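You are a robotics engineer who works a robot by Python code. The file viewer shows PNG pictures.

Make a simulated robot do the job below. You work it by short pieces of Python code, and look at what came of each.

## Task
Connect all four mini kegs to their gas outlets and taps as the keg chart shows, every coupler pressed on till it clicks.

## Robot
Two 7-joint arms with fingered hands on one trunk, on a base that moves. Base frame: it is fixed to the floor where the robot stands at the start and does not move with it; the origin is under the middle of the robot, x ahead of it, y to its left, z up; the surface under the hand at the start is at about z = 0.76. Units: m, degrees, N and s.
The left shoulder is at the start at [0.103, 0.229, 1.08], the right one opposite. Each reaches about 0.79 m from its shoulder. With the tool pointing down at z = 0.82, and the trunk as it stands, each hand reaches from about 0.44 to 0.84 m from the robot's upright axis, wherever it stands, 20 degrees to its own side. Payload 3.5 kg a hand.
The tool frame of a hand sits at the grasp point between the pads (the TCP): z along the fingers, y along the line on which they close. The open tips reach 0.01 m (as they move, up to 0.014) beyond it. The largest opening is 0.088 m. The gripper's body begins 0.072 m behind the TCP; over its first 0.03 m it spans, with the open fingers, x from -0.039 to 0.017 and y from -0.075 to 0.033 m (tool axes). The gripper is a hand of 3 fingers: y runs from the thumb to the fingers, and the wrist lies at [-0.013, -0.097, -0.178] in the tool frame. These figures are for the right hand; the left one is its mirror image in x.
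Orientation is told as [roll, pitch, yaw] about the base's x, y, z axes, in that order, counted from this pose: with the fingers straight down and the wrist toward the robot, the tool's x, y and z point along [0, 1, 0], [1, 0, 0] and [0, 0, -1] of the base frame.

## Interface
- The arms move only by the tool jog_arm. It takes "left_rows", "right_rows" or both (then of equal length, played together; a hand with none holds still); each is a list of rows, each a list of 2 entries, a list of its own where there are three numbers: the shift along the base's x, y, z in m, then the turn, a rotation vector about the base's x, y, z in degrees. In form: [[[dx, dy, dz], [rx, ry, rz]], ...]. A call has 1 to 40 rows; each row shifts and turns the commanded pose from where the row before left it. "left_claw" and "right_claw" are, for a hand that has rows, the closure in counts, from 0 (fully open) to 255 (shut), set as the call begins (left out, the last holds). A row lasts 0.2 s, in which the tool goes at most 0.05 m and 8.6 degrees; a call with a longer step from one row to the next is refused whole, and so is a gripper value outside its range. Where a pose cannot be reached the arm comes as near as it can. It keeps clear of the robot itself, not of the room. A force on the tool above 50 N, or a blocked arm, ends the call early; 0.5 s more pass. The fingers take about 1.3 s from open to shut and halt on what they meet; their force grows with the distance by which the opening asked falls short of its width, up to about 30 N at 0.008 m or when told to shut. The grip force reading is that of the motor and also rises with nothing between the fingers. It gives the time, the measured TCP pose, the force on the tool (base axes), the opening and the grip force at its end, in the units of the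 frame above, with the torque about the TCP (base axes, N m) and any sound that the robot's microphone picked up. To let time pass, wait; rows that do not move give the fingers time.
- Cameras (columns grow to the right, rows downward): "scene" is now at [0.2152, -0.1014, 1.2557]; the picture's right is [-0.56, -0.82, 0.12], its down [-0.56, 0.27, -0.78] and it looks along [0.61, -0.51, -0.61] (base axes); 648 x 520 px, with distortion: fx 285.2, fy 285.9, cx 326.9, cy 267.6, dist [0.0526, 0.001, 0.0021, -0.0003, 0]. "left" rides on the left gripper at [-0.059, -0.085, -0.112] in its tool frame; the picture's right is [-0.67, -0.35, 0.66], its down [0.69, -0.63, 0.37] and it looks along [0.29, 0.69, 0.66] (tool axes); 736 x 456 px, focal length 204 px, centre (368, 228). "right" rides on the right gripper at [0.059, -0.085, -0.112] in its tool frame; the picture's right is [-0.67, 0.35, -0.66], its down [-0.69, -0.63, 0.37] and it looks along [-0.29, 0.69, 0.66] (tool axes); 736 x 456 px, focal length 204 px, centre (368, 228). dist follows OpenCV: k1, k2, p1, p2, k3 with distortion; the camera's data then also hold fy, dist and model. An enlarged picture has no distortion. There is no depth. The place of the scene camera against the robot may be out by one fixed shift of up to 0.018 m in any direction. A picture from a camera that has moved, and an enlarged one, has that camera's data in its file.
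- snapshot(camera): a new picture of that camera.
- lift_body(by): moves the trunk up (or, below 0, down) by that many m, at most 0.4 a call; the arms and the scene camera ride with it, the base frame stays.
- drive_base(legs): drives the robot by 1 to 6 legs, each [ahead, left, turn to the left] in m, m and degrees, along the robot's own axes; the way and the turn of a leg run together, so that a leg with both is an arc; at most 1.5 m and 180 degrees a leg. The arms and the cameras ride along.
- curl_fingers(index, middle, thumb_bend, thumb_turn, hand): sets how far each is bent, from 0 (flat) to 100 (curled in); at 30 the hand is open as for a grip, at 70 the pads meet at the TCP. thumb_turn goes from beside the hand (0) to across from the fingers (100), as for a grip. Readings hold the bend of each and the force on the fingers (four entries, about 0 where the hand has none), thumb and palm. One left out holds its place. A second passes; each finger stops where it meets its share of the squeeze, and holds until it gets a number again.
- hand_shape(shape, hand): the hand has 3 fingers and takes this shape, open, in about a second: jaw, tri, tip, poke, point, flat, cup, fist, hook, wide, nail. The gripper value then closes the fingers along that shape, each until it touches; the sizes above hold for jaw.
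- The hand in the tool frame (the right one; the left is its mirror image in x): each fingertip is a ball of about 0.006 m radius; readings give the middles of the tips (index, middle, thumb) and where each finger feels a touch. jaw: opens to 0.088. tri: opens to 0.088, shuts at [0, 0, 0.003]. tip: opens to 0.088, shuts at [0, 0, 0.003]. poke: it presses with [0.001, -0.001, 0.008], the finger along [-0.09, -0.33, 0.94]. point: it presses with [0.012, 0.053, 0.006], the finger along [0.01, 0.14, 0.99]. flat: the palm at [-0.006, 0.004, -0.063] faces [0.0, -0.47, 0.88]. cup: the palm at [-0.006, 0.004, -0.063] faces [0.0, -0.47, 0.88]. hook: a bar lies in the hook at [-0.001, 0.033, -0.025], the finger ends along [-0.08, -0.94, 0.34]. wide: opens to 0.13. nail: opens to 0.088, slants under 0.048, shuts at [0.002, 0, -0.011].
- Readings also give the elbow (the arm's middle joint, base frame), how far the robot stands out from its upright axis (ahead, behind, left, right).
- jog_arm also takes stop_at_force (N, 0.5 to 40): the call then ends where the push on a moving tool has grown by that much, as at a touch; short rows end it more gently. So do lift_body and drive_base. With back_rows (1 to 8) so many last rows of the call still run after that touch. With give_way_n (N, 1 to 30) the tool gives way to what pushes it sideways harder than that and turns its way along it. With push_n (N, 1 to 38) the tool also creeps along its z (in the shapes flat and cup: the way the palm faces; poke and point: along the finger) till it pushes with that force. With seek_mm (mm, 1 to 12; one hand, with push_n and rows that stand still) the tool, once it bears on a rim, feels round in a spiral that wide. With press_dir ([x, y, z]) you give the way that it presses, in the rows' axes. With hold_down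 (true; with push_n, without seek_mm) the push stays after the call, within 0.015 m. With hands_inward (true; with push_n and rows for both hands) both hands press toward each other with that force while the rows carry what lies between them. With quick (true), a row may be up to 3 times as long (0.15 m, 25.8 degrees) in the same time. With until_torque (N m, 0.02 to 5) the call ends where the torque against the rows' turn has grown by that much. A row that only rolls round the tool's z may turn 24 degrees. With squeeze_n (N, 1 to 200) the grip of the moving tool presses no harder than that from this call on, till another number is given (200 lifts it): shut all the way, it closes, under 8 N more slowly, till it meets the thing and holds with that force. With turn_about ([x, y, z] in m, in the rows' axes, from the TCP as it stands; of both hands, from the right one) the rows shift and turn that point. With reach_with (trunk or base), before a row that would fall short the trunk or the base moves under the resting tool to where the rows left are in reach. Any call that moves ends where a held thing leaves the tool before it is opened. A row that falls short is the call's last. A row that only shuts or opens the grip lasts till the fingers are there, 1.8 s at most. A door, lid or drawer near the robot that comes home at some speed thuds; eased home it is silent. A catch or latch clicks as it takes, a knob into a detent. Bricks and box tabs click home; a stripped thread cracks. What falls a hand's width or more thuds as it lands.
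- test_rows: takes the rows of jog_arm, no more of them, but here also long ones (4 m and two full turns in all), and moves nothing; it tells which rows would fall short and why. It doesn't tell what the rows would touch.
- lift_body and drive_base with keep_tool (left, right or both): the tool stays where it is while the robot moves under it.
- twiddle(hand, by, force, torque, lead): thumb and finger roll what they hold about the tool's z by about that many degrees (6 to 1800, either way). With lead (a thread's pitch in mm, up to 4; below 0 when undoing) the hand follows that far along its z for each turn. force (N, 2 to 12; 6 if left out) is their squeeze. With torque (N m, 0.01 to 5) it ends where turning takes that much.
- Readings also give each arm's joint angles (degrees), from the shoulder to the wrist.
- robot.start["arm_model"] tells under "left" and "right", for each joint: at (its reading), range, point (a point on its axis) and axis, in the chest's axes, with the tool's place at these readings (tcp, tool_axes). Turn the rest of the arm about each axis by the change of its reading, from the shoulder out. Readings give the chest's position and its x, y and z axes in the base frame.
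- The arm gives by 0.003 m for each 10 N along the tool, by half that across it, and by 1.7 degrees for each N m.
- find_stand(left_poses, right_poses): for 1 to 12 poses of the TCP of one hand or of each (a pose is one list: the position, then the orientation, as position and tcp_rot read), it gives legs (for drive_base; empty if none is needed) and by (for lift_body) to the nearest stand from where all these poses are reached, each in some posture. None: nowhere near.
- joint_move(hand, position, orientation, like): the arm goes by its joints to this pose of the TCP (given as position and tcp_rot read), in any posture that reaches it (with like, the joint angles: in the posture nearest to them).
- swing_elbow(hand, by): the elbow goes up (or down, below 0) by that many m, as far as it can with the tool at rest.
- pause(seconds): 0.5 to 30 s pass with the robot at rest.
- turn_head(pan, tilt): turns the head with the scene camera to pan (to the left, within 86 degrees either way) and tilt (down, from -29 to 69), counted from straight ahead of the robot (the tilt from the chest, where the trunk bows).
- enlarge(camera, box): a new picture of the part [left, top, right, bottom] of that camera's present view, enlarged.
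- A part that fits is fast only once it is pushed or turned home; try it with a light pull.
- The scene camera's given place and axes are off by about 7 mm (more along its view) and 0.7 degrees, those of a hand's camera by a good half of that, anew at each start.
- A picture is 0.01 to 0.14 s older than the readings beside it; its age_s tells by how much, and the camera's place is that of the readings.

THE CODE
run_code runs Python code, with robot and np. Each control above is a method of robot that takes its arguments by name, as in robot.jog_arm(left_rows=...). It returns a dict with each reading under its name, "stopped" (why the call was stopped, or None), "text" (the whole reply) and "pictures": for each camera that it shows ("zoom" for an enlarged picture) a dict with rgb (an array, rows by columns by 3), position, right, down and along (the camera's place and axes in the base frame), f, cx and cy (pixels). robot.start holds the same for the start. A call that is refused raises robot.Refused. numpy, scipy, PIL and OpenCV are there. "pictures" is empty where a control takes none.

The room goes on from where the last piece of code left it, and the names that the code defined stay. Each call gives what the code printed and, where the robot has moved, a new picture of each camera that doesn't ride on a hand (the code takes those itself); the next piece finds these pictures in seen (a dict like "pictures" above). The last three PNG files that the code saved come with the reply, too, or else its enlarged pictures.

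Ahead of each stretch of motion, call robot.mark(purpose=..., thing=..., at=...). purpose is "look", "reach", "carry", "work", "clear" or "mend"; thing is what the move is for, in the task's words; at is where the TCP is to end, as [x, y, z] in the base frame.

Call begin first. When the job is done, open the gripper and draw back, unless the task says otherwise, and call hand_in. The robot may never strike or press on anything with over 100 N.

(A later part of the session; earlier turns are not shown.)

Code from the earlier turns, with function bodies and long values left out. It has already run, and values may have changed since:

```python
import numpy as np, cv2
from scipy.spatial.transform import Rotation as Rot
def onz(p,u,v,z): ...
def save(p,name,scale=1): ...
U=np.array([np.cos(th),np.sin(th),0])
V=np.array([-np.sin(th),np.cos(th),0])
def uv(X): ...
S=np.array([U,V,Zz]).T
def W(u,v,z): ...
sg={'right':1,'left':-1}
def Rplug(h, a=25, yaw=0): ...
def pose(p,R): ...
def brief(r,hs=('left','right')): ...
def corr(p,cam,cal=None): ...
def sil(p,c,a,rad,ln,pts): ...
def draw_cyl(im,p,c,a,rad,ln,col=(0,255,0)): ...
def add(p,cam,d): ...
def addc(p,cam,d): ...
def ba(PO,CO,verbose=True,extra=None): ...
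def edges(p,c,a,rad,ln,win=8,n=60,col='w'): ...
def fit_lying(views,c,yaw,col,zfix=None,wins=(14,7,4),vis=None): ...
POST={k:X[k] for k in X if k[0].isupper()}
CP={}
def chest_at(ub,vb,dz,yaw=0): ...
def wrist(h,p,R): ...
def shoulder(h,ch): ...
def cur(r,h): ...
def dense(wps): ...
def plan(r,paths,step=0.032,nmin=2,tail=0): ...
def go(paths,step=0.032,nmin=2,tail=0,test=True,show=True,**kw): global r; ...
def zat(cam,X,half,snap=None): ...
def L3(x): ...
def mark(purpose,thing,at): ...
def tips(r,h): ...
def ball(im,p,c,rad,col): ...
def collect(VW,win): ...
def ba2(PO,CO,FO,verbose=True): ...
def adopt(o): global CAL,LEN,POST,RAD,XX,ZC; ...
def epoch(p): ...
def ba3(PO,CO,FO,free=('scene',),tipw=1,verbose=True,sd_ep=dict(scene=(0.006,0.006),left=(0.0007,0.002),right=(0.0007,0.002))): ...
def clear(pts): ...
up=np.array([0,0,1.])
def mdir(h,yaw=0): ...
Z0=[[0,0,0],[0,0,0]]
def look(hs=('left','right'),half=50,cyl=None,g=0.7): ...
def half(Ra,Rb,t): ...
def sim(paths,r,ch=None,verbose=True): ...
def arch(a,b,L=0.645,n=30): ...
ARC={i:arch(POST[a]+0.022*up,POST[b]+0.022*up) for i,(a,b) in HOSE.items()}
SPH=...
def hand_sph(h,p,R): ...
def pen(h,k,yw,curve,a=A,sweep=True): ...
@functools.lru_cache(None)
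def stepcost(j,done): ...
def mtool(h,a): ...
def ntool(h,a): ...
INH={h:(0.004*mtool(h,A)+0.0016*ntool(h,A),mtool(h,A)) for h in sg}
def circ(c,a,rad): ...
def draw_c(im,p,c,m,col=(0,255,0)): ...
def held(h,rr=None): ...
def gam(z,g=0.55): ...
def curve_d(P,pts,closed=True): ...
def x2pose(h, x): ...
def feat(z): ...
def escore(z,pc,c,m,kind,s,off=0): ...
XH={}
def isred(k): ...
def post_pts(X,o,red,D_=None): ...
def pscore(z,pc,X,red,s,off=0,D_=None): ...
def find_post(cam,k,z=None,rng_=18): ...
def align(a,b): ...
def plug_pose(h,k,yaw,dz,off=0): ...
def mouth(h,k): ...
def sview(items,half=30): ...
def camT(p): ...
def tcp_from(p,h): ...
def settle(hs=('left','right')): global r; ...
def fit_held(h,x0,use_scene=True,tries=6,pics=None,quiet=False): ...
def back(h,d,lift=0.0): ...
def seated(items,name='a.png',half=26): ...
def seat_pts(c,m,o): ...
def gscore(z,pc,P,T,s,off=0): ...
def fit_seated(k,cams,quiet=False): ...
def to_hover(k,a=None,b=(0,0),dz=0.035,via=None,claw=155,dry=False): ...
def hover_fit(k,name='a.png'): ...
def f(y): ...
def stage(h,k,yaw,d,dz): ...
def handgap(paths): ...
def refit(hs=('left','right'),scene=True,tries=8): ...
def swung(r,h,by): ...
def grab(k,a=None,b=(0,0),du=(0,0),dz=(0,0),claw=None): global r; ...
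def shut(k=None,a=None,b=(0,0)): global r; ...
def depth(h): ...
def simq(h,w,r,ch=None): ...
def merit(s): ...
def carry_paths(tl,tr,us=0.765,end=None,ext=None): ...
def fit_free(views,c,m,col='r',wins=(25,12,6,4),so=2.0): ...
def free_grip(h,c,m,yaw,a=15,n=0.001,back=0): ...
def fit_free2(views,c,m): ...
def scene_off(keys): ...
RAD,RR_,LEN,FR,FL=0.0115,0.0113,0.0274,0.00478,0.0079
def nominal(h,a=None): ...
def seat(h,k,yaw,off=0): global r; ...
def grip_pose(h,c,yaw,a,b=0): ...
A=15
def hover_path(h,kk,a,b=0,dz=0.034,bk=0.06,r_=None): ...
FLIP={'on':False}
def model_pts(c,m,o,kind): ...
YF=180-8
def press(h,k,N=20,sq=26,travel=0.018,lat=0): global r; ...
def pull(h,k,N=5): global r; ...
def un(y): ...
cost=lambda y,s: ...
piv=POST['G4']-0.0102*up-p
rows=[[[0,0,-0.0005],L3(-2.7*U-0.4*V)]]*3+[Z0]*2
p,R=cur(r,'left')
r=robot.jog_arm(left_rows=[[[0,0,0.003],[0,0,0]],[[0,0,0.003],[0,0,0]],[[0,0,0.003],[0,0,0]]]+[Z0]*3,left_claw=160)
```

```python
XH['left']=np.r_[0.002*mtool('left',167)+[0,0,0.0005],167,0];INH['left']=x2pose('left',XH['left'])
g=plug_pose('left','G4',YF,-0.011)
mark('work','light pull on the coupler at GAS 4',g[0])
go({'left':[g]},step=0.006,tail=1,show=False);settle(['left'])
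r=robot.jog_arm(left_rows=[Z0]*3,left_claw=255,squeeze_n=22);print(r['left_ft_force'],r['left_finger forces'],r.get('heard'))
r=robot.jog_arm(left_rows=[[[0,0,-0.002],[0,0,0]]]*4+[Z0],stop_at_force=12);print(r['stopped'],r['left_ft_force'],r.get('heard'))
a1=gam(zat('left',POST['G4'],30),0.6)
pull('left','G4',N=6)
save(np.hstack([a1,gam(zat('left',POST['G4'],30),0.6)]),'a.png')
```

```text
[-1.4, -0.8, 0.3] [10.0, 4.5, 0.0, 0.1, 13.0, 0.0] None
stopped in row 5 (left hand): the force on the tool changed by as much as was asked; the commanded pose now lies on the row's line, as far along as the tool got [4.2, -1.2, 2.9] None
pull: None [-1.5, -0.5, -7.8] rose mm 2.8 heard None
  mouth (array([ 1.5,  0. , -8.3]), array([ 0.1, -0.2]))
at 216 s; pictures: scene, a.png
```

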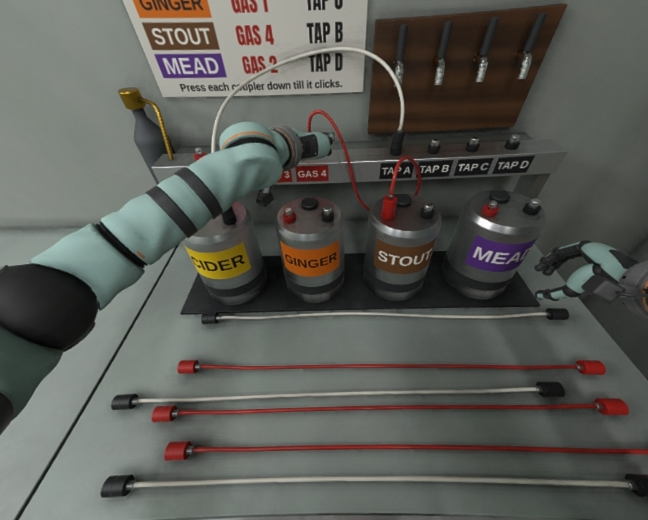

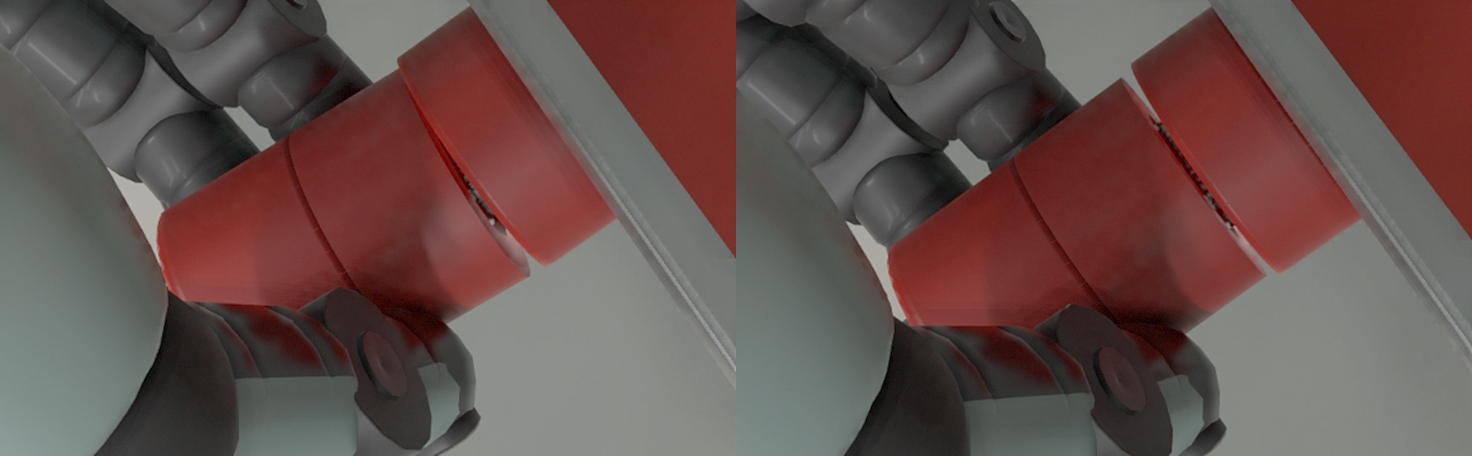

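```python
import inspect
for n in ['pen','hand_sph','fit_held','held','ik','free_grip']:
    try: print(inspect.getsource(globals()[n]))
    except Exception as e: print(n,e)
print([k for k in r.keys()])
s=robot.snapshot(camera='scene')['pictures']['scene']
from PIL import Image
Image.fromarray(s['rgb']).resize((1296,1040),Image.LANCZOS).save('s.png')
```

```text
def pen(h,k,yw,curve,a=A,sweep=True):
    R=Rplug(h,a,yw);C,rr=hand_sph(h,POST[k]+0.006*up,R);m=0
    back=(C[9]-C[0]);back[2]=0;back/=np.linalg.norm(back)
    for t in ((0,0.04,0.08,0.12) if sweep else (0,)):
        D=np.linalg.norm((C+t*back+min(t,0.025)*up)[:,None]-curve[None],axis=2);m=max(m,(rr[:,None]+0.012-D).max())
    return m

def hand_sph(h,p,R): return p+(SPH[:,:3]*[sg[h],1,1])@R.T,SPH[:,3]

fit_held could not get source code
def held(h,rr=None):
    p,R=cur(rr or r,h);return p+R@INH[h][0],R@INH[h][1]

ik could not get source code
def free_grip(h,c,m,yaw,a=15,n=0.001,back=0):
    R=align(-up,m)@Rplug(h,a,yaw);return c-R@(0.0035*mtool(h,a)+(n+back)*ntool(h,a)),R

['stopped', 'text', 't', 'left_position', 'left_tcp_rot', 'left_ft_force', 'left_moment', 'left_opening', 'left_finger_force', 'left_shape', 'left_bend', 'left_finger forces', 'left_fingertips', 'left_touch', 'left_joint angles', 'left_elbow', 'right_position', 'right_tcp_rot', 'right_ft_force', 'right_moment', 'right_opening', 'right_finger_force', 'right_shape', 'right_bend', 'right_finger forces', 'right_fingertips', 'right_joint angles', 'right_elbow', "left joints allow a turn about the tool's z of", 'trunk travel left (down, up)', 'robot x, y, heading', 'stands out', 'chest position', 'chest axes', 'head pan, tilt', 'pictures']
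at 216 s; pictures: s.png
```

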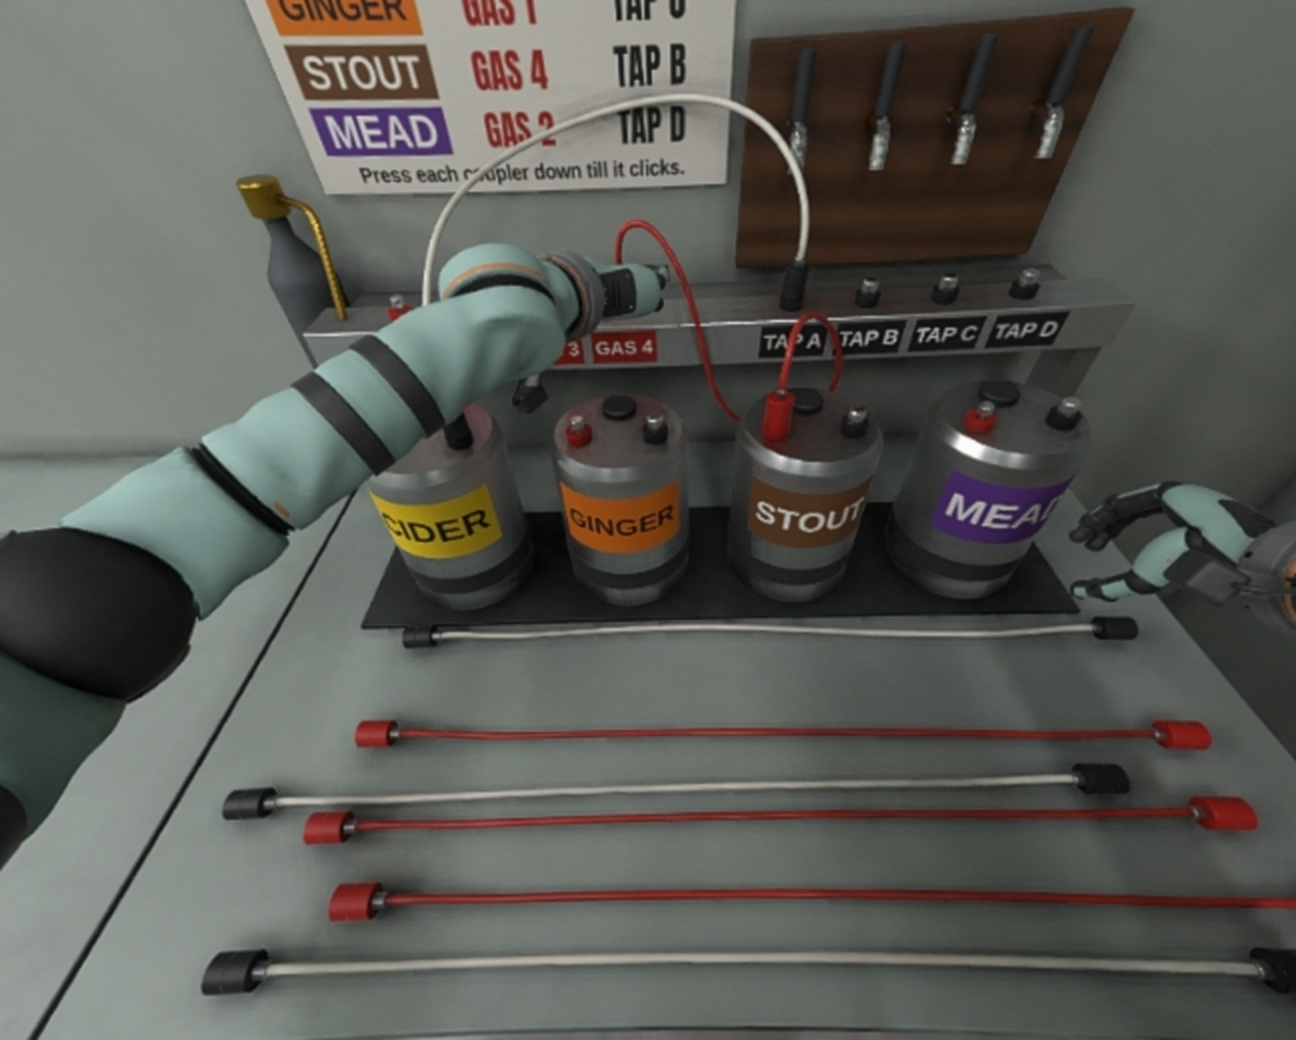

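```python
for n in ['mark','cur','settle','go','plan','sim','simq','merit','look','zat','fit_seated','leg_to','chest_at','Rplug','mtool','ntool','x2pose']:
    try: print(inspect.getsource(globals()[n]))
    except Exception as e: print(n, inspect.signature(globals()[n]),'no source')
brief(r); print(FLIP, SPH.round(3))
```

```text
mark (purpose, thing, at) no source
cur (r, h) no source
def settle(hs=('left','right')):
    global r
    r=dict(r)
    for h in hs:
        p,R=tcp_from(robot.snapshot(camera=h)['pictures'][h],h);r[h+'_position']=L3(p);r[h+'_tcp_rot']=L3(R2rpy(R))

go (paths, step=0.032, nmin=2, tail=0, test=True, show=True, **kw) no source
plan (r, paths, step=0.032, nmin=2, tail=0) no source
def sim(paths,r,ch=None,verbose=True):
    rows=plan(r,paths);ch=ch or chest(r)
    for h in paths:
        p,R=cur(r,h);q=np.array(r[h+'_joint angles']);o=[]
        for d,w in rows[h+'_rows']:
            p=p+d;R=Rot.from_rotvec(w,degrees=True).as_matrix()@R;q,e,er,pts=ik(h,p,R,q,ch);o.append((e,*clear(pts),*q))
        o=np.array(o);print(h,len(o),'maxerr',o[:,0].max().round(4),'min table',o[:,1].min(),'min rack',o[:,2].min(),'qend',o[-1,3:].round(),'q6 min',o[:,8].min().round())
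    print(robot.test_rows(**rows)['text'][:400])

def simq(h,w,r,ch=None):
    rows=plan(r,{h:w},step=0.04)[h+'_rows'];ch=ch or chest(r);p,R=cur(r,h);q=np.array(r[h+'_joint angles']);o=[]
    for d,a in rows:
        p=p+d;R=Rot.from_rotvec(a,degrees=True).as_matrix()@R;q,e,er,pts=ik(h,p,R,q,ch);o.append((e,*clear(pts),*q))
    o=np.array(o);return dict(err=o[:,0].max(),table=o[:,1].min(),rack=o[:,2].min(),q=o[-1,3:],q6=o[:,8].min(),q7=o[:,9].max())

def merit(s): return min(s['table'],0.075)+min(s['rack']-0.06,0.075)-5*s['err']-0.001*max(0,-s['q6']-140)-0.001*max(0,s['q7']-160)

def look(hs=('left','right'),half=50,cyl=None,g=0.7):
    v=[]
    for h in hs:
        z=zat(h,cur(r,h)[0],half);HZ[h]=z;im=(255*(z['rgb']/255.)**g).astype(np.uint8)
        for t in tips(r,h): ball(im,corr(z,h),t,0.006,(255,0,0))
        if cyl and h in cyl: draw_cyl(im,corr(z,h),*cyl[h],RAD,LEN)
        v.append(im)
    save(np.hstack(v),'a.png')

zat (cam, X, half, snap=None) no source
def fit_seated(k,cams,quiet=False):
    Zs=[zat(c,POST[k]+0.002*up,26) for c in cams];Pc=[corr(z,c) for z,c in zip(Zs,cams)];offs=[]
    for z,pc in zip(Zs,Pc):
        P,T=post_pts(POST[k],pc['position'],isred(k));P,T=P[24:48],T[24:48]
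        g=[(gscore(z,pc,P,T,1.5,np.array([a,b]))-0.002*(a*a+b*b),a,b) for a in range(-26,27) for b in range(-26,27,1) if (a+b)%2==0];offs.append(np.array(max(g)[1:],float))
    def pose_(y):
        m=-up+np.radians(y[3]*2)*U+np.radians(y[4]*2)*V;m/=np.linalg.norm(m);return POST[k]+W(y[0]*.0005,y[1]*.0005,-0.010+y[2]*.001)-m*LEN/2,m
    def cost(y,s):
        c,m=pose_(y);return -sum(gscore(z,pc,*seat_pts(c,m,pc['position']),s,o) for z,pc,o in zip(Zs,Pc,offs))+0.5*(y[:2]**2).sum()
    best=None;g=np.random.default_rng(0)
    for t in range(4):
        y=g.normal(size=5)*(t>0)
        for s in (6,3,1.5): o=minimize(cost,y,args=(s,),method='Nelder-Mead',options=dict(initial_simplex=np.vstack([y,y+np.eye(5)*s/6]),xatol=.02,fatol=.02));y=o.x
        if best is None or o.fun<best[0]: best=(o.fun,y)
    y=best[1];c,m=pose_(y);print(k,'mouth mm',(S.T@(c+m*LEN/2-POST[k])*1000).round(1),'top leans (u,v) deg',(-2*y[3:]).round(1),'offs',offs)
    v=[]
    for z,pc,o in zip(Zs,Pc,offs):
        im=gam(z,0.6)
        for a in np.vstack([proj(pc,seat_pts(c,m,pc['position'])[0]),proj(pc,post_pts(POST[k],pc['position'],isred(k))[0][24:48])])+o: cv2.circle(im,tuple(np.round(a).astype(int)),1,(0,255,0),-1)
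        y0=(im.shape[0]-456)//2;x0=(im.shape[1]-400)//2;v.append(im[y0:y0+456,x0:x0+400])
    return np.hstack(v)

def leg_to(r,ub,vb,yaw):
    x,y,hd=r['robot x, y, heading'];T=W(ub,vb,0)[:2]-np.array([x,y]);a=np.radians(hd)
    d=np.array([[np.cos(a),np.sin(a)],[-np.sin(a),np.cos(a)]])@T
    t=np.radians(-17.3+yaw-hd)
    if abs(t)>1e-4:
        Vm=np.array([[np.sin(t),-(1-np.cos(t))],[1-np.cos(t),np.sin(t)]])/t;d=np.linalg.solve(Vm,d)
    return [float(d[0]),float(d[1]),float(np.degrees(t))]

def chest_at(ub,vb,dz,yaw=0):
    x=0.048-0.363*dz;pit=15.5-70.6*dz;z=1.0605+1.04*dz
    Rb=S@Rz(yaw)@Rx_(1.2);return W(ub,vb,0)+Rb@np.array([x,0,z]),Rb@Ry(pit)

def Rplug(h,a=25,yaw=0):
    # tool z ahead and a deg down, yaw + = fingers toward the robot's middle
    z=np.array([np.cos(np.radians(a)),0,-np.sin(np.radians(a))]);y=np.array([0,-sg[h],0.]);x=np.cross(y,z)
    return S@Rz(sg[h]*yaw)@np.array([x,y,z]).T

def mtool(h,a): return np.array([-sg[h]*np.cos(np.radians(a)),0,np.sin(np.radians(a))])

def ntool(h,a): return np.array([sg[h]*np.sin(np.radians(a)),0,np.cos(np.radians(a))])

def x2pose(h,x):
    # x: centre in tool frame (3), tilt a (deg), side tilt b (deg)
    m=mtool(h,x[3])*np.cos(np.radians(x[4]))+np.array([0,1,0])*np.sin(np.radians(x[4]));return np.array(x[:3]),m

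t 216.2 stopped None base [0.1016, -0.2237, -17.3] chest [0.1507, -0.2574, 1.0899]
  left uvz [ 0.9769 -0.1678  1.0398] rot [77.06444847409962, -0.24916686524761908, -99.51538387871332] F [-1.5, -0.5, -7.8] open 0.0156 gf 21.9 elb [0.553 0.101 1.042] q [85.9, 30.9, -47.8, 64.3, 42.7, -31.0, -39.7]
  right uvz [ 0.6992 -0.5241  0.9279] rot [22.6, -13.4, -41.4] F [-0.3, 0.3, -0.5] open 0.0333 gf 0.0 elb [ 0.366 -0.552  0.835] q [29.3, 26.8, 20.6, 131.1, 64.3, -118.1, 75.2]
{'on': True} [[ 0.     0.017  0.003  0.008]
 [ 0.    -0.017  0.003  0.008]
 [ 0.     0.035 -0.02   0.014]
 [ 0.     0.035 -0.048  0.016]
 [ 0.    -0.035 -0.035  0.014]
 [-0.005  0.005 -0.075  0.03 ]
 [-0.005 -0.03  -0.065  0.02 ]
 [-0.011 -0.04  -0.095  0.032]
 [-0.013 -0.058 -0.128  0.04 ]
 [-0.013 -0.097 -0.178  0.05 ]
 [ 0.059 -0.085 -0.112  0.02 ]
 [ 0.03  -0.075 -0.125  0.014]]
at 216 s; pictures: none, as the robot has not moved
```

```python
print(type(ARC), list(ARC.keys()) if isinstance(ARC,dict) else np.shape(ARC))
settle()
p,R=cur(r,'left');print(uv(p),(S.T@R).round(2),uv(wrist('left',p,R)))
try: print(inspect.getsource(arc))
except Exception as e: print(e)
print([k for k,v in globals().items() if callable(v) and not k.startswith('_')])
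print({k:(uv(v[0]).round(3),round(v[1],1)) for k,v in CP.items()})
```

```text
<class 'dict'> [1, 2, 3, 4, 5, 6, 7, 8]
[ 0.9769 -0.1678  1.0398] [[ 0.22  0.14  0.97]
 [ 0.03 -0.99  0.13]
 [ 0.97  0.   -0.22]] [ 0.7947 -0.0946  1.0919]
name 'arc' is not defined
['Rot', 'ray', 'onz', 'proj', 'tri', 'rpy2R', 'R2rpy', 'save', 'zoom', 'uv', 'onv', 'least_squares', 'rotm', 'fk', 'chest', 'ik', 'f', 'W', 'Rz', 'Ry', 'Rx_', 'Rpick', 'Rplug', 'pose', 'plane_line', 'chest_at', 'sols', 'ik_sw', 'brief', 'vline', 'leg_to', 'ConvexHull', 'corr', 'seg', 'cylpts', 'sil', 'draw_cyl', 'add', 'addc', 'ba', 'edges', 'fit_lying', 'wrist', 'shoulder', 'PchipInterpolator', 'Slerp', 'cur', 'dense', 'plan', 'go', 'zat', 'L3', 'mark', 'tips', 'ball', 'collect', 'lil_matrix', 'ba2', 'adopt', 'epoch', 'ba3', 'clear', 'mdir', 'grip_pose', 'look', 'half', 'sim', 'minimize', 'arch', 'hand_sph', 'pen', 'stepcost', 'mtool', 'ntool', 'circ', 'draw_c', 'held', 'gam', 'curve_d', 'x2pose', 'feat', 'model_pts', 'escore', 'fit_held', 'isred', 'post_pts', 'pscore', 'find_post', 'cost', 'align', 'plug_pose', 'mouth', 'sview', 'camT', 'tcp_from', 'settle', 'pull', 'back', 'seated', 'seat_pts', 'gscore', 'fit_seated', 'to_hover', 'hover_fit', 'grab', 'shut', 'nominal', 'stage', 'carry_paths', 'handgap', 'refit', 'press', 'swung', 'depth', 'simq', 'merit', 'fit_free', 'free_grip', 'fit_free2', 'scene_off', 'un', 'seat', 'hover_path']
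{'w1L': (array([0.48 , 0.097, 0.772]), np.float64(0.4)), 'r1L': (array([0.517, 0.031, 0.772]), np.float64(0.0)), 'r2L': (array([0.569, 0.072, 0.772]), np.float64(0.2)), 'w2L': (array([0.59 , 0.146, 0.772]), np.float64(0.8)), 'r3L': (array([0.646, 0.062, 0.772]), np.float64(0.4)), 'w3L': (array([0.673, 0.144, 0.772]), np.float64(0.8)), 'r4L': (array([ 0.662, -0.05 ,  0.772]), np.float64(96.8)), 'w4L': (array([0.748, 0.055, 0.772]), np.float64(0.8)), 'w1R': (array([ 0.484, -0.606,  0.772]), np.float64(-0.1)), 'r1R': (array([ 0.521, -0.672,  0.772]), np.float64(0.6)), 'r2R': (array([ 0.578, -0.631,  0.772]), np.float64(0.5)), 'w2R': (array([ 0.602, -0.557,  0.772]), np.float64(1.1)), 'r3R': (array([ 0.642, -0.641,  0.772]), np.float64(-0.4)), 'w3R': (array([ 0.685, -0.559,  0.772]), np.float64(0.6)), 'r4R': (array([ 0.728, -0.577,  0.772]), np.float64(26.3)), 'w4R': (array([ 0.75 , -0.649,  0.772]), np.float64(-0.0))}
at 216 s; pictures: none, as the robot has not moved
```

```python
FLIP['on']=False
print(sg, uv(ARC[5][ARC[5][:,2].argmax()]), ARC[5].shape)
def sweep(paths,step=0.02):
    rows=plan(r,paths,step=step);out={}
    for h in paths:
        p,R=cur(r,h);o=[]
        for d,w in rows[h+'_rows']:
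            p=p+d;R=Rot.from_rotvec(w,degrees=True).as_matrix()@R;o.append((p,R))
        out[h]=o
    return out
def colm(k,top): return np.array([POST[k]+t*up for t in np.arange(-0.01,top,0.008)])
def archgap(paths,curves):
    sw=sweep(paths)
    for h,o in sw.items():
        res={}
        for n,c in curves.items():
            g=[(np.linalg.norm(hand_sph(h,p,R)[0][:,None]-c[None],axis=2)-SPH[:,3][:,None]).min() for p,R in o]
            res[n]=(round(min(g)-0.004,3),int(np.argmin(g)))
        print(h,len(o),res)
pl=hover_path('left','r3L',A,bk=0.13);pr=hover_path('right','r3R',A,bk=0)
paths=dict(left=pl,right=pr)
for h in paths: print(h,[uv(p).round(3).tolist() for p,R in paths[h]])
sim(paths,r);handgap(paths);archgap(paths,{'5':ARC[5],'Cb':colm('Cb',0.1),'Gr':colm('Gr',0.001),'Gb':colm('Gb',0.001)})
```

```text
{'right': 1, 'left': -1} [ 0.9064 -0.1776  1.2568] (31, 3)
left (0.45, 0.9, 0.08) {'err': np.float64(0.0), 'table': np.float64(0.061), 'rack': np.float64(0.654), 'q': array([  19.774,   23.623,  -10.74 ,  127.836,   40.434, -119.983,   58.493]), 'q6': np.float64(-154.403), 'q7': np.float64(59.37)}
right (0.6, 0.95, 0.08) {'err': np.float64(0.0), 'table': np.float64(0.081), 'rack': np.float64(0.126), 'q': array([  10.968,   33.041,   18.87 ,  119.353,   53.636, -101.815,   27.819]), 'q6': np.float64(-127.13), 'q7': np.float64(75.926)}
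left [[0.851, -0.185, 1.079], [0.706, -0.099, 1.039], [0.651, 0.03, 0.853], [0.646, 0.059, 0.807]]
right [[0.67, -0.563, 0.889], [0.647, -0.624, 0.853], [0.642, -0.638, 0.807]]
left 26 maxerr 0.0001 min table 0.061 min rack 0.654 qend [  23.   19.   -6.  131.   46. -131.   59.] q6 min -154.0
right 26 maxerr 0.0002 min table 0.08 min rack 0.125 qend [  13.   36.   20.  122.   60. -110.   33.] q6 min -127.0
every row is in reach
left fingertips at the last pose, as now bent (base frame): [[0.644, -0.146, 0.805], [0.648, -0.132, 0.809], [0.618, -0.135, 0.807]]
right fingertips at the last pose, as now bent (base frame): [[0.445, -0.804, 0.802], [0.441, -0.817, 0.807], [0.4, -0.793, 0.804]]
hand gap 0.275 keg gap 0.035
left 41 {'5': (np.float64(0.032), 0), 'Cb': (np.float64(0.041), 0), 'Gr': (np.float64(0.02), 0), 'Gb': (np.float64(0.072), 1)}
right 41 {'5': (np.float64(0.322), 0), 'Cb': (np.float64(0.481), 1), 'Gr': (np.float64(0.391), 1), 'Gb': (np.float64(0.336), 1)}
at 216 s; pictures: scene
```

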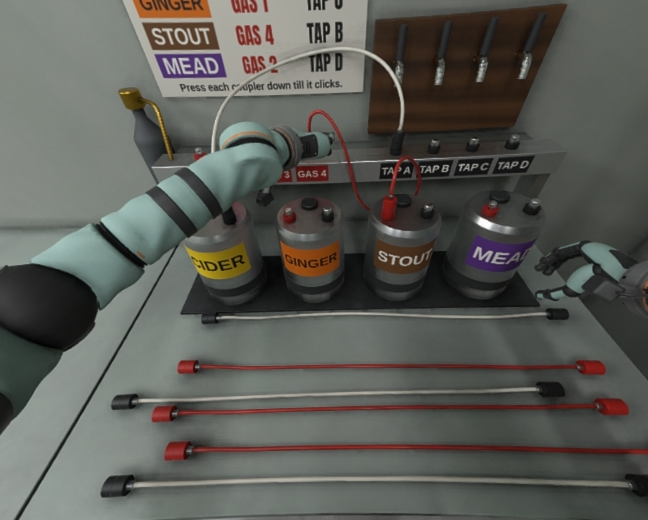

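```python
mark('clear','red coupler on GAS 4',pl[0][0])
r=robot.jog_arm(left_rows=[[[0,0,-0.0012],[0,0,0]],Z0],left_claw=155);settle();brief(r,('left',))
mark('reach','red gas line for the MEAD keg',pl[-1][0])
go(paths,left_claw=155,right_claw=155,tail=1);settle()
hover_fit('r3')
```

```text
t 217.6 stopped None base [0.1017, -0.2236, -17.3] chest [0.1515, -0.256, 1.0903]
  left uvz [ 0.9761 -0.1683  1.0398] rot [77.34063636974088, -0.4367626389362802, -99.70610052956765] F [-0.5, 0.1, 0.8] open 0.0336 gf 0.1 elb [0.558 0.102 1.045] q [85.9, 30.8, -47.9, 64.2, 42.7, -30.5, -40.0]
t 223.2 stopped None base [0.1016, -0.2237, -17.3] chest [0.1485, -0.255, 1.0899]
  left uvz [0.6463 0.0556 0.8099] rot [15.4, 0.6, -16.9] F [0.0, 0.4, 0.5] open 0.034 gf 0.1 elb [0.336 0.113 0.793] q [23.3, 13.3, -4.2, 129.4, 41.2, -130.6, 52.8]
  right uvz [ 0.6404 -0.6395  0.8084] rot [-14.9, -0.1, -17.6] F [0.6, 0.4, -0.1] open 0.0333 gf 0.0 elb [ 0.282 -0.61   0.848] q [12.7, 37.6, 19.2, 120.7, 59.8, -107.1, 33.1]
   err left [-0.2 -3.5  2.7] 0.7
   err right [-1.9 -1.4  1.2] 0.2
   out [0.535, 0.258, 0.343, 0.509] {}
r3L [0.6469 0.0627 0.772 ] was [0.6464 0.0621 0.7716] -2.2 0.94 46 clear (np.float64(0.073), np.float64(0.791))
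r3R [ 0.6407 -0.6391  0.772 ] was [ 0.6423 -0.641   0.7716] 0.9 0.95 47 clear (np.float64(0.118), np.float64(0.126))
at 223 s; pictures: scene, a.png
```

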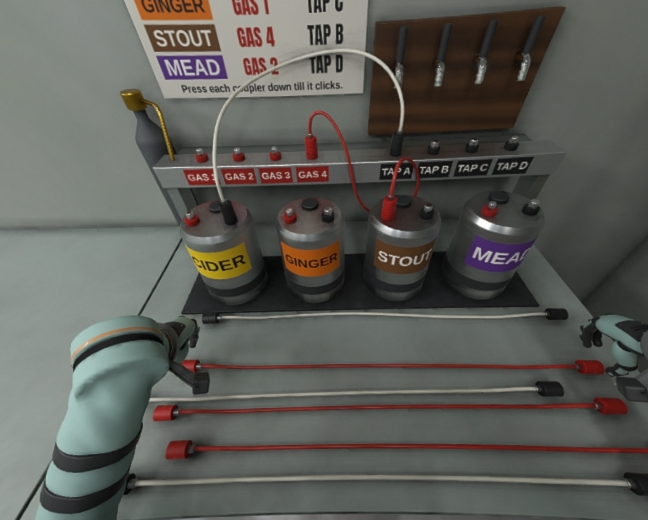

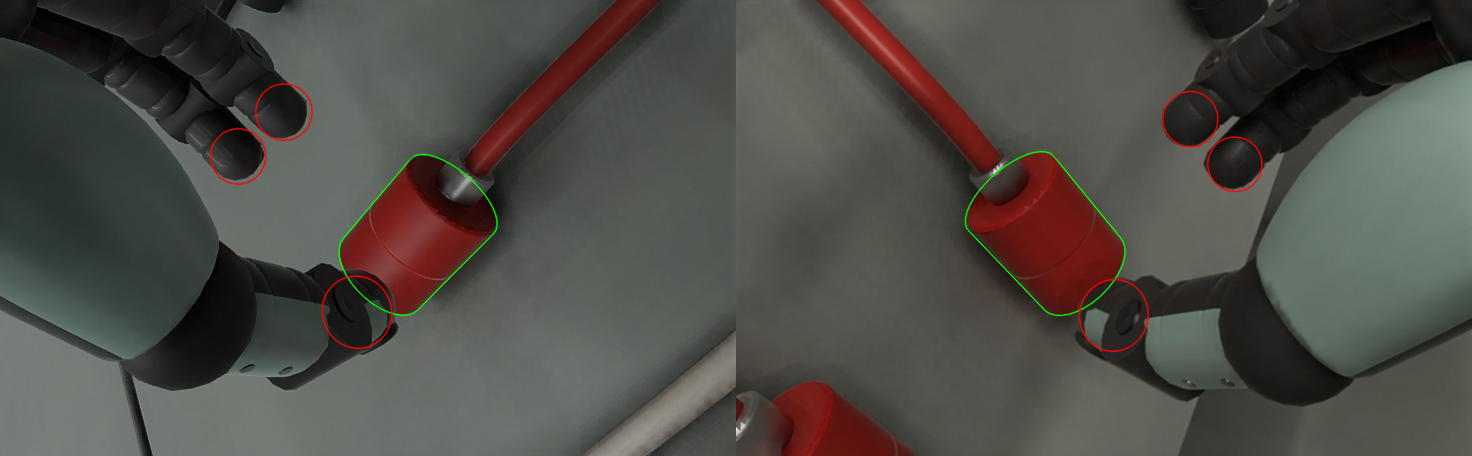

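```python
for k in('r3L','r3R'): CP[k]=(CP[k][0],0.0)
def shut(k=None,a=None,b=(0,0),sq=12,hs=('left','right')):
    global r
    rows={};kw={}
    for h,bb in zip(('left','right'),b):
        if h not in hs: continue
        d=np.zeros(3)
        if k:
            c,yw=CP[k+h[0].upper()];d=grip_pose(h,c,yw,a or A,bb)[0]-cur(r,h)[0]
            d=np.clip(d,-0.004,0.004)*0.8
            if r[h+'_ft_force'][2]>2: d[2]=0.0008
        rows[h+'_rows']=[[L3(d),[0,0,0]]]+[Z0]*4;kw[h+'_claw']=255
    r=robot.jog_arm(**rows,**kw,squeeze_n=sq);brief(r);settle()
    for h in hs: print(h,r[h+'_finger forces'],r[h+'_fingertips'])
mark('reach','red gas line for the MEAD keg',grip_pose('left',*CP['r3L'],A)[0])
ok=grab('r3');look()
```

```text
t 224.4 stopped None base [0.1016, -0.2237, -17.3] chest [0.1486, -0.2548, 1.0897]
  left uvz [0.6469 0.0587 0.7732] rot [15.1, 0.1, -17.0] F [-0.6, 0.1, 0.1] open 0.034 gf 0.0 elb [0.313 0.141 0.797] q [19.1, 18.3, -8.4, 126.3, 36.0, -118.2, 52.2]
  right uvz [ 0.6396 -0.6364  0.7731] rot [-14.9, 0.0, -17.6] F [-0.1, 0.0, -0.4] open 0.0333 gf 0.2 elb [ 0.266 -0.597  0.834] q [10.2, 34.1, 17.6, 118.7, 53.2, -100.0, 28.4]
   err left [ 0.  -0.9 -0.4] 0.3
   err right [-1.1 -0.3 -0.5] 0.3
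   out [0.535, 0.258, 0.374, 0.493] {}
settled err {'left': array([-2.1, -1. ,  0. ]), 'right': array([-1.7,  0.3,  1.2])}
at 224 s; pictures: scene, a.png
```

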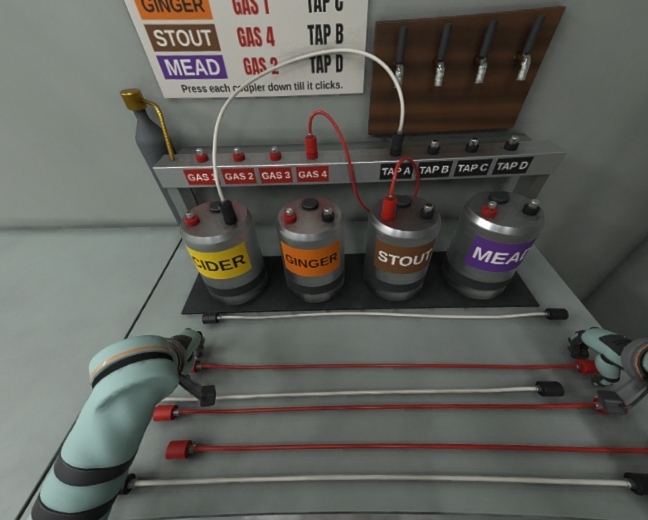

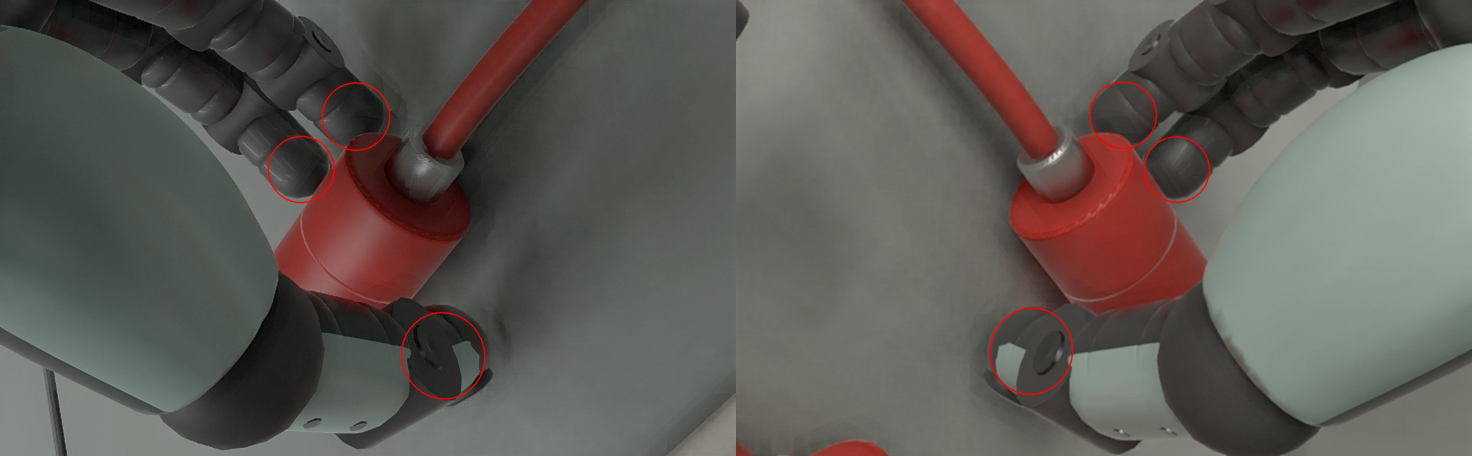

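```python
shut('r3')
for h in sg: nominal(h)
refit(scene=False,tries=4)
for h in sg: depth(h)
```

```text
t 225.8 stopped None base [0.1016, -0.2237, -17.3] chest [0.1486, -0.2548, 1.0897]
  left uvz [0.6508 0.0589 0.7725] rot [15.0, 0.1, -17.0] F [0.3, 0.2, 0.1] open 0.019 gf 12.0 elb [0.315 0.142 0.798] q [19.5, 18.4, -8.3, 125.7, 36.0, -117.8, 52.0]
  right uvz [ 0.6418 -0.6382  0.772 ] rot [-14.9, -0.1, -17.7] F [-0.2, 0.2, 0.6] open 0.0159 gf 12.3 elb [ 0.27  -0.598  0.833] q [10.3, 34.2, 17.6, 118.2, 53.1, -99.5, 28.1]
left [6.7, 4.0, 0.0, 0.1, 11.0, 0.0] [[-0.0053, 0.0156, 0.0031], [0.0091, 0.0151, 0.0026], [-0.0011, -0.0151, 0.0017]]
right [8.8, 3.3, 0.1, 0.0, 12.4, 0.0] [[0.0053, 0.0124, 0.0037], [-0.0087, 0.0134, 0.0032], [0.0004, -0.017, 0.002]]
left in hand mm [ 1.7  0.3 -0.4] tilt [18.9  0.2] off [ 3. -0.] score -66.2 tipdist [16.3 14.7 15.7] along [-5.4  8.1 -2. ]
     mouths [(np.float64(-66.2), [14.6, 0.4, 4.0], [19.0, 0.0]), (np.float64(-66.0), [14.7, 0.5, 4.1], [19.0, 0.0]), (np.float64(-65.8), [14.7, 0.3, 3.9], [19.0, -0.0])]
     [6.7, 4.0, 0.0, 0.1, 11.0, 0.0]
right in hand mm [-1.4 -2.4  0. ] tilt [15.5  0.8] off [1. 2.] score -67.0 tipdist [15.8 15.7 14.8] along [-5.3  8.1 -1.4]
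     mouths [(np.float64(-67.0), [-14.6, -2.2, 3.7], [16.0, 1.0]), (np.float64(-67.0), [-14.6, -2.2, 3.8], [16.0, 1.0]), (np.float64(-66.9), [-14.7, -2.2, 3.8], [16.0, 1.0])]
     [8.8, 3.3, 0.1, 0.0, 12.4, 0.0]
    right tips beyond the axis, mm (index, middle, thumb) [5.3 1.1 2.4]
    left tips beyond the axis, mm (index, middle, thumb) [5.6 0.5 2.9]
at 226 s; pictures: scene, l.png, r.png
```

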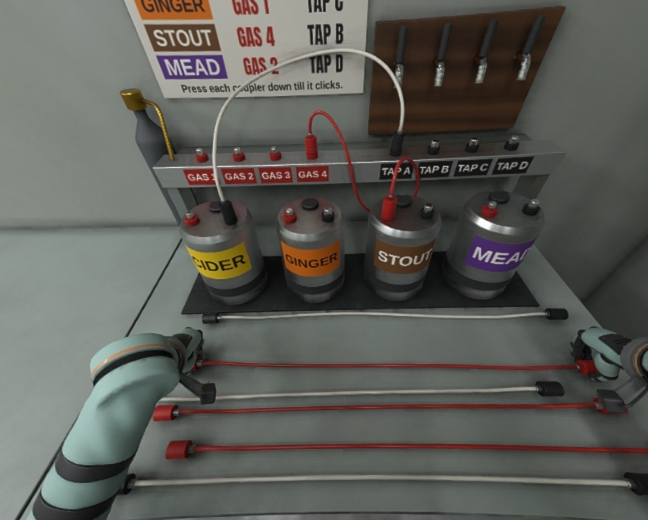

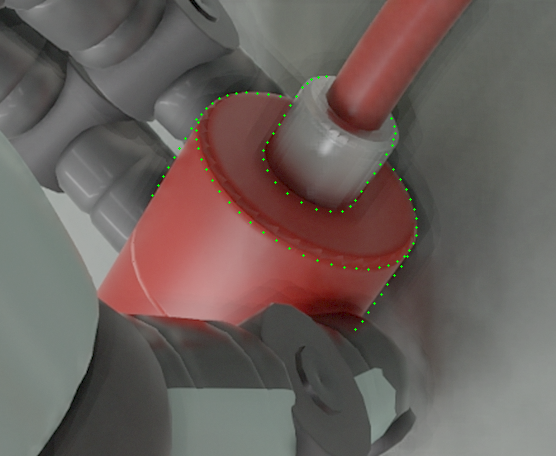

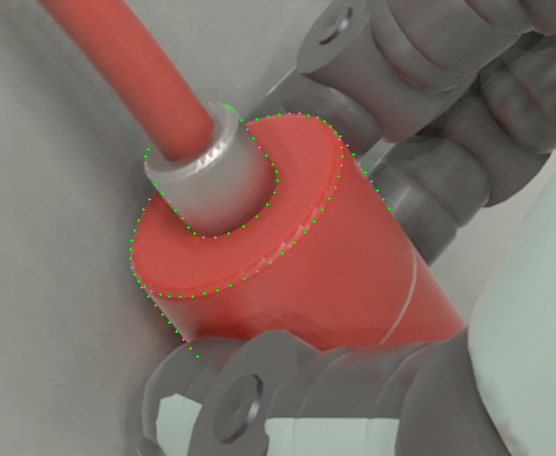

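```python
s=seen['scene'];sc=corr(s,'scene')
def onu(cam,px,u):
    o=np.array(cam['position']);X=onz(cam,px,0.0);d=X-o;return uv(o+d*(u-o@U)/(d@U))
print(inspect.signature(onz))
try:
    for px,us in (((407,157),(0.84,0.87,0.9)),((320,112),(0.94,0.976)),((320,48),(0.906,))):
        print([onu(sc,px,u).round(3) for u in us])
except Exception as e: print(e)
for yw in(-15,-10,-5,0,5,10):
    w=[(W(0.70,-0.02,0.99),half(cur(r,'left')[1],Rplug('left',A,yw),0.5)),stage('left','G2',yw,0.2,0.05),plug_pose('left','G2',yw,-0.012)]
    s_=simq('left',w,r);p,R=w[-1];C,rr=hand_sph('left',p,R)
    print(yw,{k:np.round(v,3) for k,v in s_.items()},'arch',((np.linalg.norm(C[:,None]-np.vstack([ARC[5],colm('Cb',0.12)])[None],axis=2)-rr[:,None]).min()-0.004).round(3))
for yw in(0,10,20,30,40):
    w=[(W(0.68,-0.60,0.99),half(cur(r,'right')[1],Rplug('right',A,yw),0.5)),(W(0.76,-0.62,1.15),Rplug('right',A,yw)),(W(0.84,-0.57,1.14),Rplug('right',A,yw)),plug_pose('right','Mr',yw,-0.012)]
    s_=simq('right',w,r);print(yw,{k:np.round(v,3) for k,v in s_.items()})
```

```text
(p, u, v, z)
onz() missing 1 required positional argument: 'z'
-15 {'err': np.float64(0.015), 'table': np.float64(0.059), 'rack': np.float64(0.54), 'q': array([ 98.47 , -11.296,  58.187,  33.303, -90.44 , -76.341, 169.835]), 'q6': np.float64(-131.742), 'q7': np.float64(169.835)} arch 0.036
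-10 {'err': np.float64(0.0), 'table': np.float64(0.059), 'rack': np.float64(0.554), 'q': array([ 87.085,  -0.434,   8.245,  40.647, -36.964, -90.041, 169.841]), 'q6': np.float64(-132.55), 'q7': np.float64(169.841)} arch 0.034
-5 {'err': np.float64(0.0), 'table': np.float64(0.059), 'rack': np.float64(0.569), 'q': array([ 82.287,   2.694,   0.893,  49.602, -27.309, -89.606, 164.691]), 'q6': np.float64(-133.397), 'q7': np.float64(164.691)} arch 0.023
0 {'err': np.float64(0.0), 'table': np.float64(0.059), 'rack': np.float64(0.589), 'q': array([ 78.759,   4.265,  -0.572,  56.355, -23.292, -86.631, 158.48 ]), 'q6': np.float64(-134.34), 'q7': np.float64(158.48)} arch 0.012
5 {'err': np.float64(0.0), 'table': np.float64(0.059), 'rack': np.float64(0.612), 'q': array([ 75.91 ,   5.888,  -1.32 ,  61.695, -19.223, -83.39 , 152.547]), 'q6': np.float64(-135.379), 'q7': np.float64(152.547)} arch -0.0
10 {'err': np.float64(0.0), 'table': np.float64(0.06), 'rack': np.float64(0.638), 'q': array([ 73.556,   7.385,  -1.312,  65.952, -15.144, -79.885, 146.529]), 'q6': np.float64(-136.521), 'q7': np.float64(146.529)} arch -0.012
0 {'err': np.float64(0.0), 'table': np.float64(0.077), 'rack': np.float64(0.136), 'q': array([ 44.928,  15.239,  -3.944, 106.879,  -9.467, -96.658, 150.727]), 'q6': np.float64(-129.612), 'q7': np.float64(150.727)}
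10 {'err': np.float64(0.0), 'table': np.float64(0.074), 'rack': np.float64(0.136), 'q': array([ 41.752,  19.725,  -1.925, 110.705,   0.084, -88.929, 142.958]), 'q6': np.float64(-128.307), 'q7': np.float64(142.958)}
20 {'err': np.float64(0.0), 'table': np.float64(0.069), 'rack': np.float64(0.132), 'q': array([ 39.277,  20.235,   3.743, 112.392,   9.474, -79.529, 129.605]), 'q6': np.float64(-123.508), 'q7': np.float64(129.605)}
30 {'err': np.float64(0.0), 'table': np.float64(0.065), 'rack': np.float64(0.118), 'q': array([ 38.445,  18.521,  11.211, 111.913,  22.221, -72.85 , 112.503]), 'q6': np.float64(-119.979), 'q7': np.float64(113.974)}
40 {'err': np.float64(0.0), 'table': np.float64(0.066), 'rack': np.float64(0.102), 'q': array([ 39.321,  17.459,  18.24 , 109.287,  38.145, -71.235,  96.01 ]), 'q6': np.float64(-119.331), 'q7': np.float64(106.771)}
at 226 s; pictures: none, as the robot has not moved
```

```python
def onu(cam,px,u):
    o=np.array(cam['position']);d=onz(cam,px[0],px[1],0.0)-o;return uv(o+d*(u-o@U)/(d@U))
for px,us in (((407,157),(0.84,0.87,0.9)),((320,112),(0.94,0.976)),((320,48),(0.906,)),((343,160),(0.93,0.96))):
    print([onu(sc,px,u).round(3) for u in us])
YL,YR=-4,15
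pL,RL=cur(r,'left');pR,RR=cur(r,'right');QL=plug_pose('left','G2',YL,0.012)[1];QR=plug_pose('right','Mr',YR,0.012)[1]
best=None
for fr in (0.58,0.45,0.32):
  for zm in (0.95,0.99):
    w=[(pL+W(-0.005,-0.014,0.05),half(RL,QL,0.05)),(W(0.69,-0.03,zm),half(RL,QL,fr)),(W(0.77,-0.105,1.11),QL)]
    s_=simq('left',w,r);m=merit(s_)
    if best is None or m>best[0]+0.001: best=(m,w,fr,zm,s_)
print(best[2:]);wl=best[1];best=None
for fr in (0.58,0.45,0.32):
  for zm in (0.97,1.01):
    w=[(pR+W(-0.005,0.014,0.05),half(RR,QR,0.05)),(W(0.69,-0.605,zm),half(RR,QR,fr)),(W(0.77,-0.63,1.16),QR)]
    s_=simq('right',w,r);m=merit(s_)
    if best is None or m>best[0]+0.001: best=(m,w,fr,zm,s_)
print(best[2:]);wr=best[1]
paths=dict(left=wl,right=wr);sim(paths,r);handgap(paths)
def span(paths):
    sw=sweep(paths,0.032);o=[]
    n=len(next(iter(sw.values())))
    for i in range(n):
        T=[];M=[]
        for h in ('left','right'):
            p,R=sw[h][i] if h in sw else cur(r,h);c,m=INH[h];T.append(p+R@(c-m*(LEN/2+0.008)));M.append(R@m)
        o.append((np.linalg.norm(T[0]-T[1]),np.degrees(np.arcsin(-M[0][2])),np.degrees(np.arcsin(-M[1][2]))))
    print('span',np.array(o)[:,0].round(3).tolist());print('tiltL',np.array(o)[:,1].round().tolist());print('tiltR',np.array(o)[:,2].round().tolist())
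span(paths)
```

```text
[array([ 0.84 , -0.326,  1.066]), array([ 0.87 , -0.334,  1.052]), array([ 0.9  , -0.342,  1.039])]
[array([ 0.94 , -0.189,  1.104]), array([ 0.976, -0.188,  1.093])]
[array([ 0.906, -0.194,  1.195])]
[array([ 0.93 , -0.229,  1.024]), array([ 0.96 , -0.231,  1.01 ])]
(0.58, 0.95, {'err': np.float64(3.109149320493237e-05), 'table': np.float64(0.066), 'rack': np.float64(0.579), 'q': array([  67.2353,  -20.5856,   -6.6003,  101.5544,  -33.7565, -120.8517,  147.656 ]), 'q6': np.float64(-133.62488070079775), 'q7': np.float64(147.65600629833108)})
(0.58, 0.97, {'err': np.float64(0.00016276950212536388), 'table': np.float64(0.078), 'rack': np.float64(0.132), 'q': array([  61.0271,   26.6912,   33.5907,  118.0394,   38.7827, -114.9553,  114.7073]), 'q6': np.float64(-117.10334821182818), 'q7': np.float64(114.70729130541477)})
left 26 maxerr 0.0002 min table 0.066 min rack 0.579 qend [  67.  -21.   -6.  102.  -34. -120.  147.] q6 min -134.0
right 26 maxerr 0.0001 min table 0.078 min rack 0.132 qend [  61.   27.   34.  118.   39. -115.  115.] q6 min -117.0
every row is in reach
left fingertips at the last pose, as now bent (base frame): [[0.713, -0.314, 1.114], [0.709, -0.312, 1.101], [0.704, -0.343, 1.111]]
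right fingertips at the last pose, as now bent (base frame): [[0.553, -0.843, 1.163], [0.548, -0.845, 1.15], [0.551, -0.814, 1.159]]
hand gap 0.272 keg gap 0.081
span [0.65, 0.635, 0.625, 0.619, 0.613, 0.607, 0.601, 0.595, 0.589, 0.583, 0.577, 0.571, 0.565, 0.558, 0.552, 0.546, 0.542, 0.538, 0.535, 0.533, 0.531, 0.529, 0.528, 0.527, 0.526, 0.525]
tiltL [5.0, 6.0, 8.0, 11.0, 15.0, 18.0, 21.0, 25.0, 28.0, 32.0, 35.0, 39.0, 43.0, 47.0, 50.0, 54.0, 58.0, 62.0, 66.0, 70.0, 74.0, 78.0, 82.0, 86.0, 89.0, 90.0]
tiltR [1.0, 3.0, 5.0, 9.0, 12.0, 16.0, 19.0, 23.0, 27.0, 31.0, 34.0, 38.0, 42.0, 46.0, 50.0, 54.0, 58.0, 62.0, 66.0, 70.0, 74.0, 78.0, 82.0, 86.0, 89.0, 90.0]
at 226 s; pictures: scene
```

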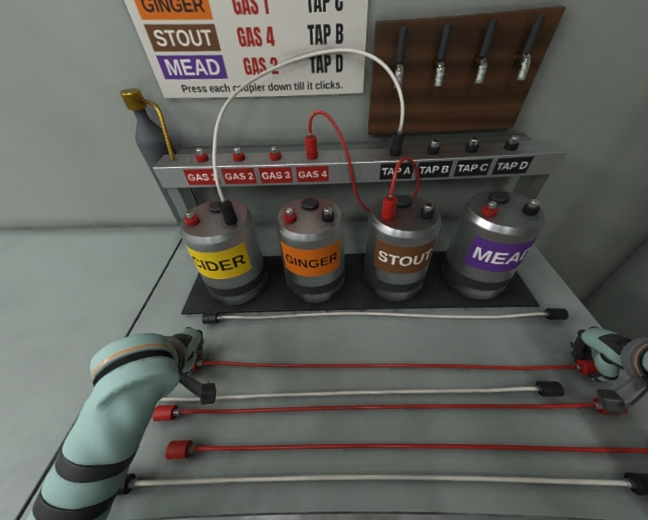

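```python
wl[-1]=(W(0.77,-0.10,1.09),QL);wr[-1]=(W(0.77,-0.635,1.165),QR);paths=dict(left=wl,right=wr)
mark('carry','red gas line for the MEAD keg',wl[-1][0])
go(paths,tail=1);settle()
refit(scene=False,tries=4)
for h in sg: depth(h)
P3={c:robot.snapshot(camera=c)['pictures'][c] for c in('left','right','scene')}
save(np.vstack([P3['left']['rgb'],P3['right']['rgb']]),'a.png')
```

```text
t 232.1 stopped None base [0.1016, -0.2237, -17.3] chest [0.1508, -0.2564, 1.0899]
  left uvz [ 0.7699 -0.0992  1.0902] rot [-71.2, 0.2, 77.1] F [-0.6, 0.7, 0.0] open 0.0178 gf 12.5 elb [ 0.49  -0.038  0.917] q [66.3, -5.3, -19.2, 103.3, -4.5, -144.1, 171.4]
  right uvz [ 0.7708 -0.633   1.1648] rot [74.2, 0.4, -92.6] F [0.4, 0.0, 0.7] open 0.0144 gf 11.9 elb [ 0.508 -0.507  0.936] q [62.5, 24.9, 35.0, 117.6, 36.9, -114.8, 111.7]
   err left [-0.1  0.8  0.2] 0.4
   err right [ 0.8  2.  -0.2] 0.5
   out [0.623, 0.258, 0.296, 0.504] {}
left in hand mm [ 1.9  0.2 -0.5] tilt [19.5  0.9] off [-4. -4.] score -65.2 tipdist [14.8 14.8 15.8] along [-6.1  8.1 -0.8]
     mouths [(np.float64(-65.2), [14.8, 0.4, 4.0], [19.0, 1.0]), (np.float64(-65.2), [14.9, 0.5, 4.2], [19.0, 1.0]), (np.float64(-64.9), [14.8, 0.3, 3.5], [19.0, 1.0])]
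     [6.8, 4.3, 0.0, 0.1, 11.2, 0.1]
right in hand mm [-1.  -2.5 -0. ] tilt [13.8  1.3] off [16. -9.] score -61.5 tipdist [14.8 15.8 14.7] along [-5.4  8.5 -1.5]
     mouths [(np.float64(-61.5), [-14.3, -2.2, 3.2], [14.0, 1.0]), (np.float64(-61.4), [-14.5, -2.0, 3.6], [14.0, 1.0]), (np.float64(-61.3), [-14.5, -2.0, 3.6], [14.0, 1.0])]
     [9.0, 3.0, 0.1, 0.1, 12.1, 0.0]
    right tips beyond the axis, mm (index, middle, thumb) [4.9 1.2 3. ]
    left tips beyond the axis, mm (index, middle, thumb) [5.1 0.6 3.1]
at 232 s; pictures: scene, l.png, r.png, a.png
```

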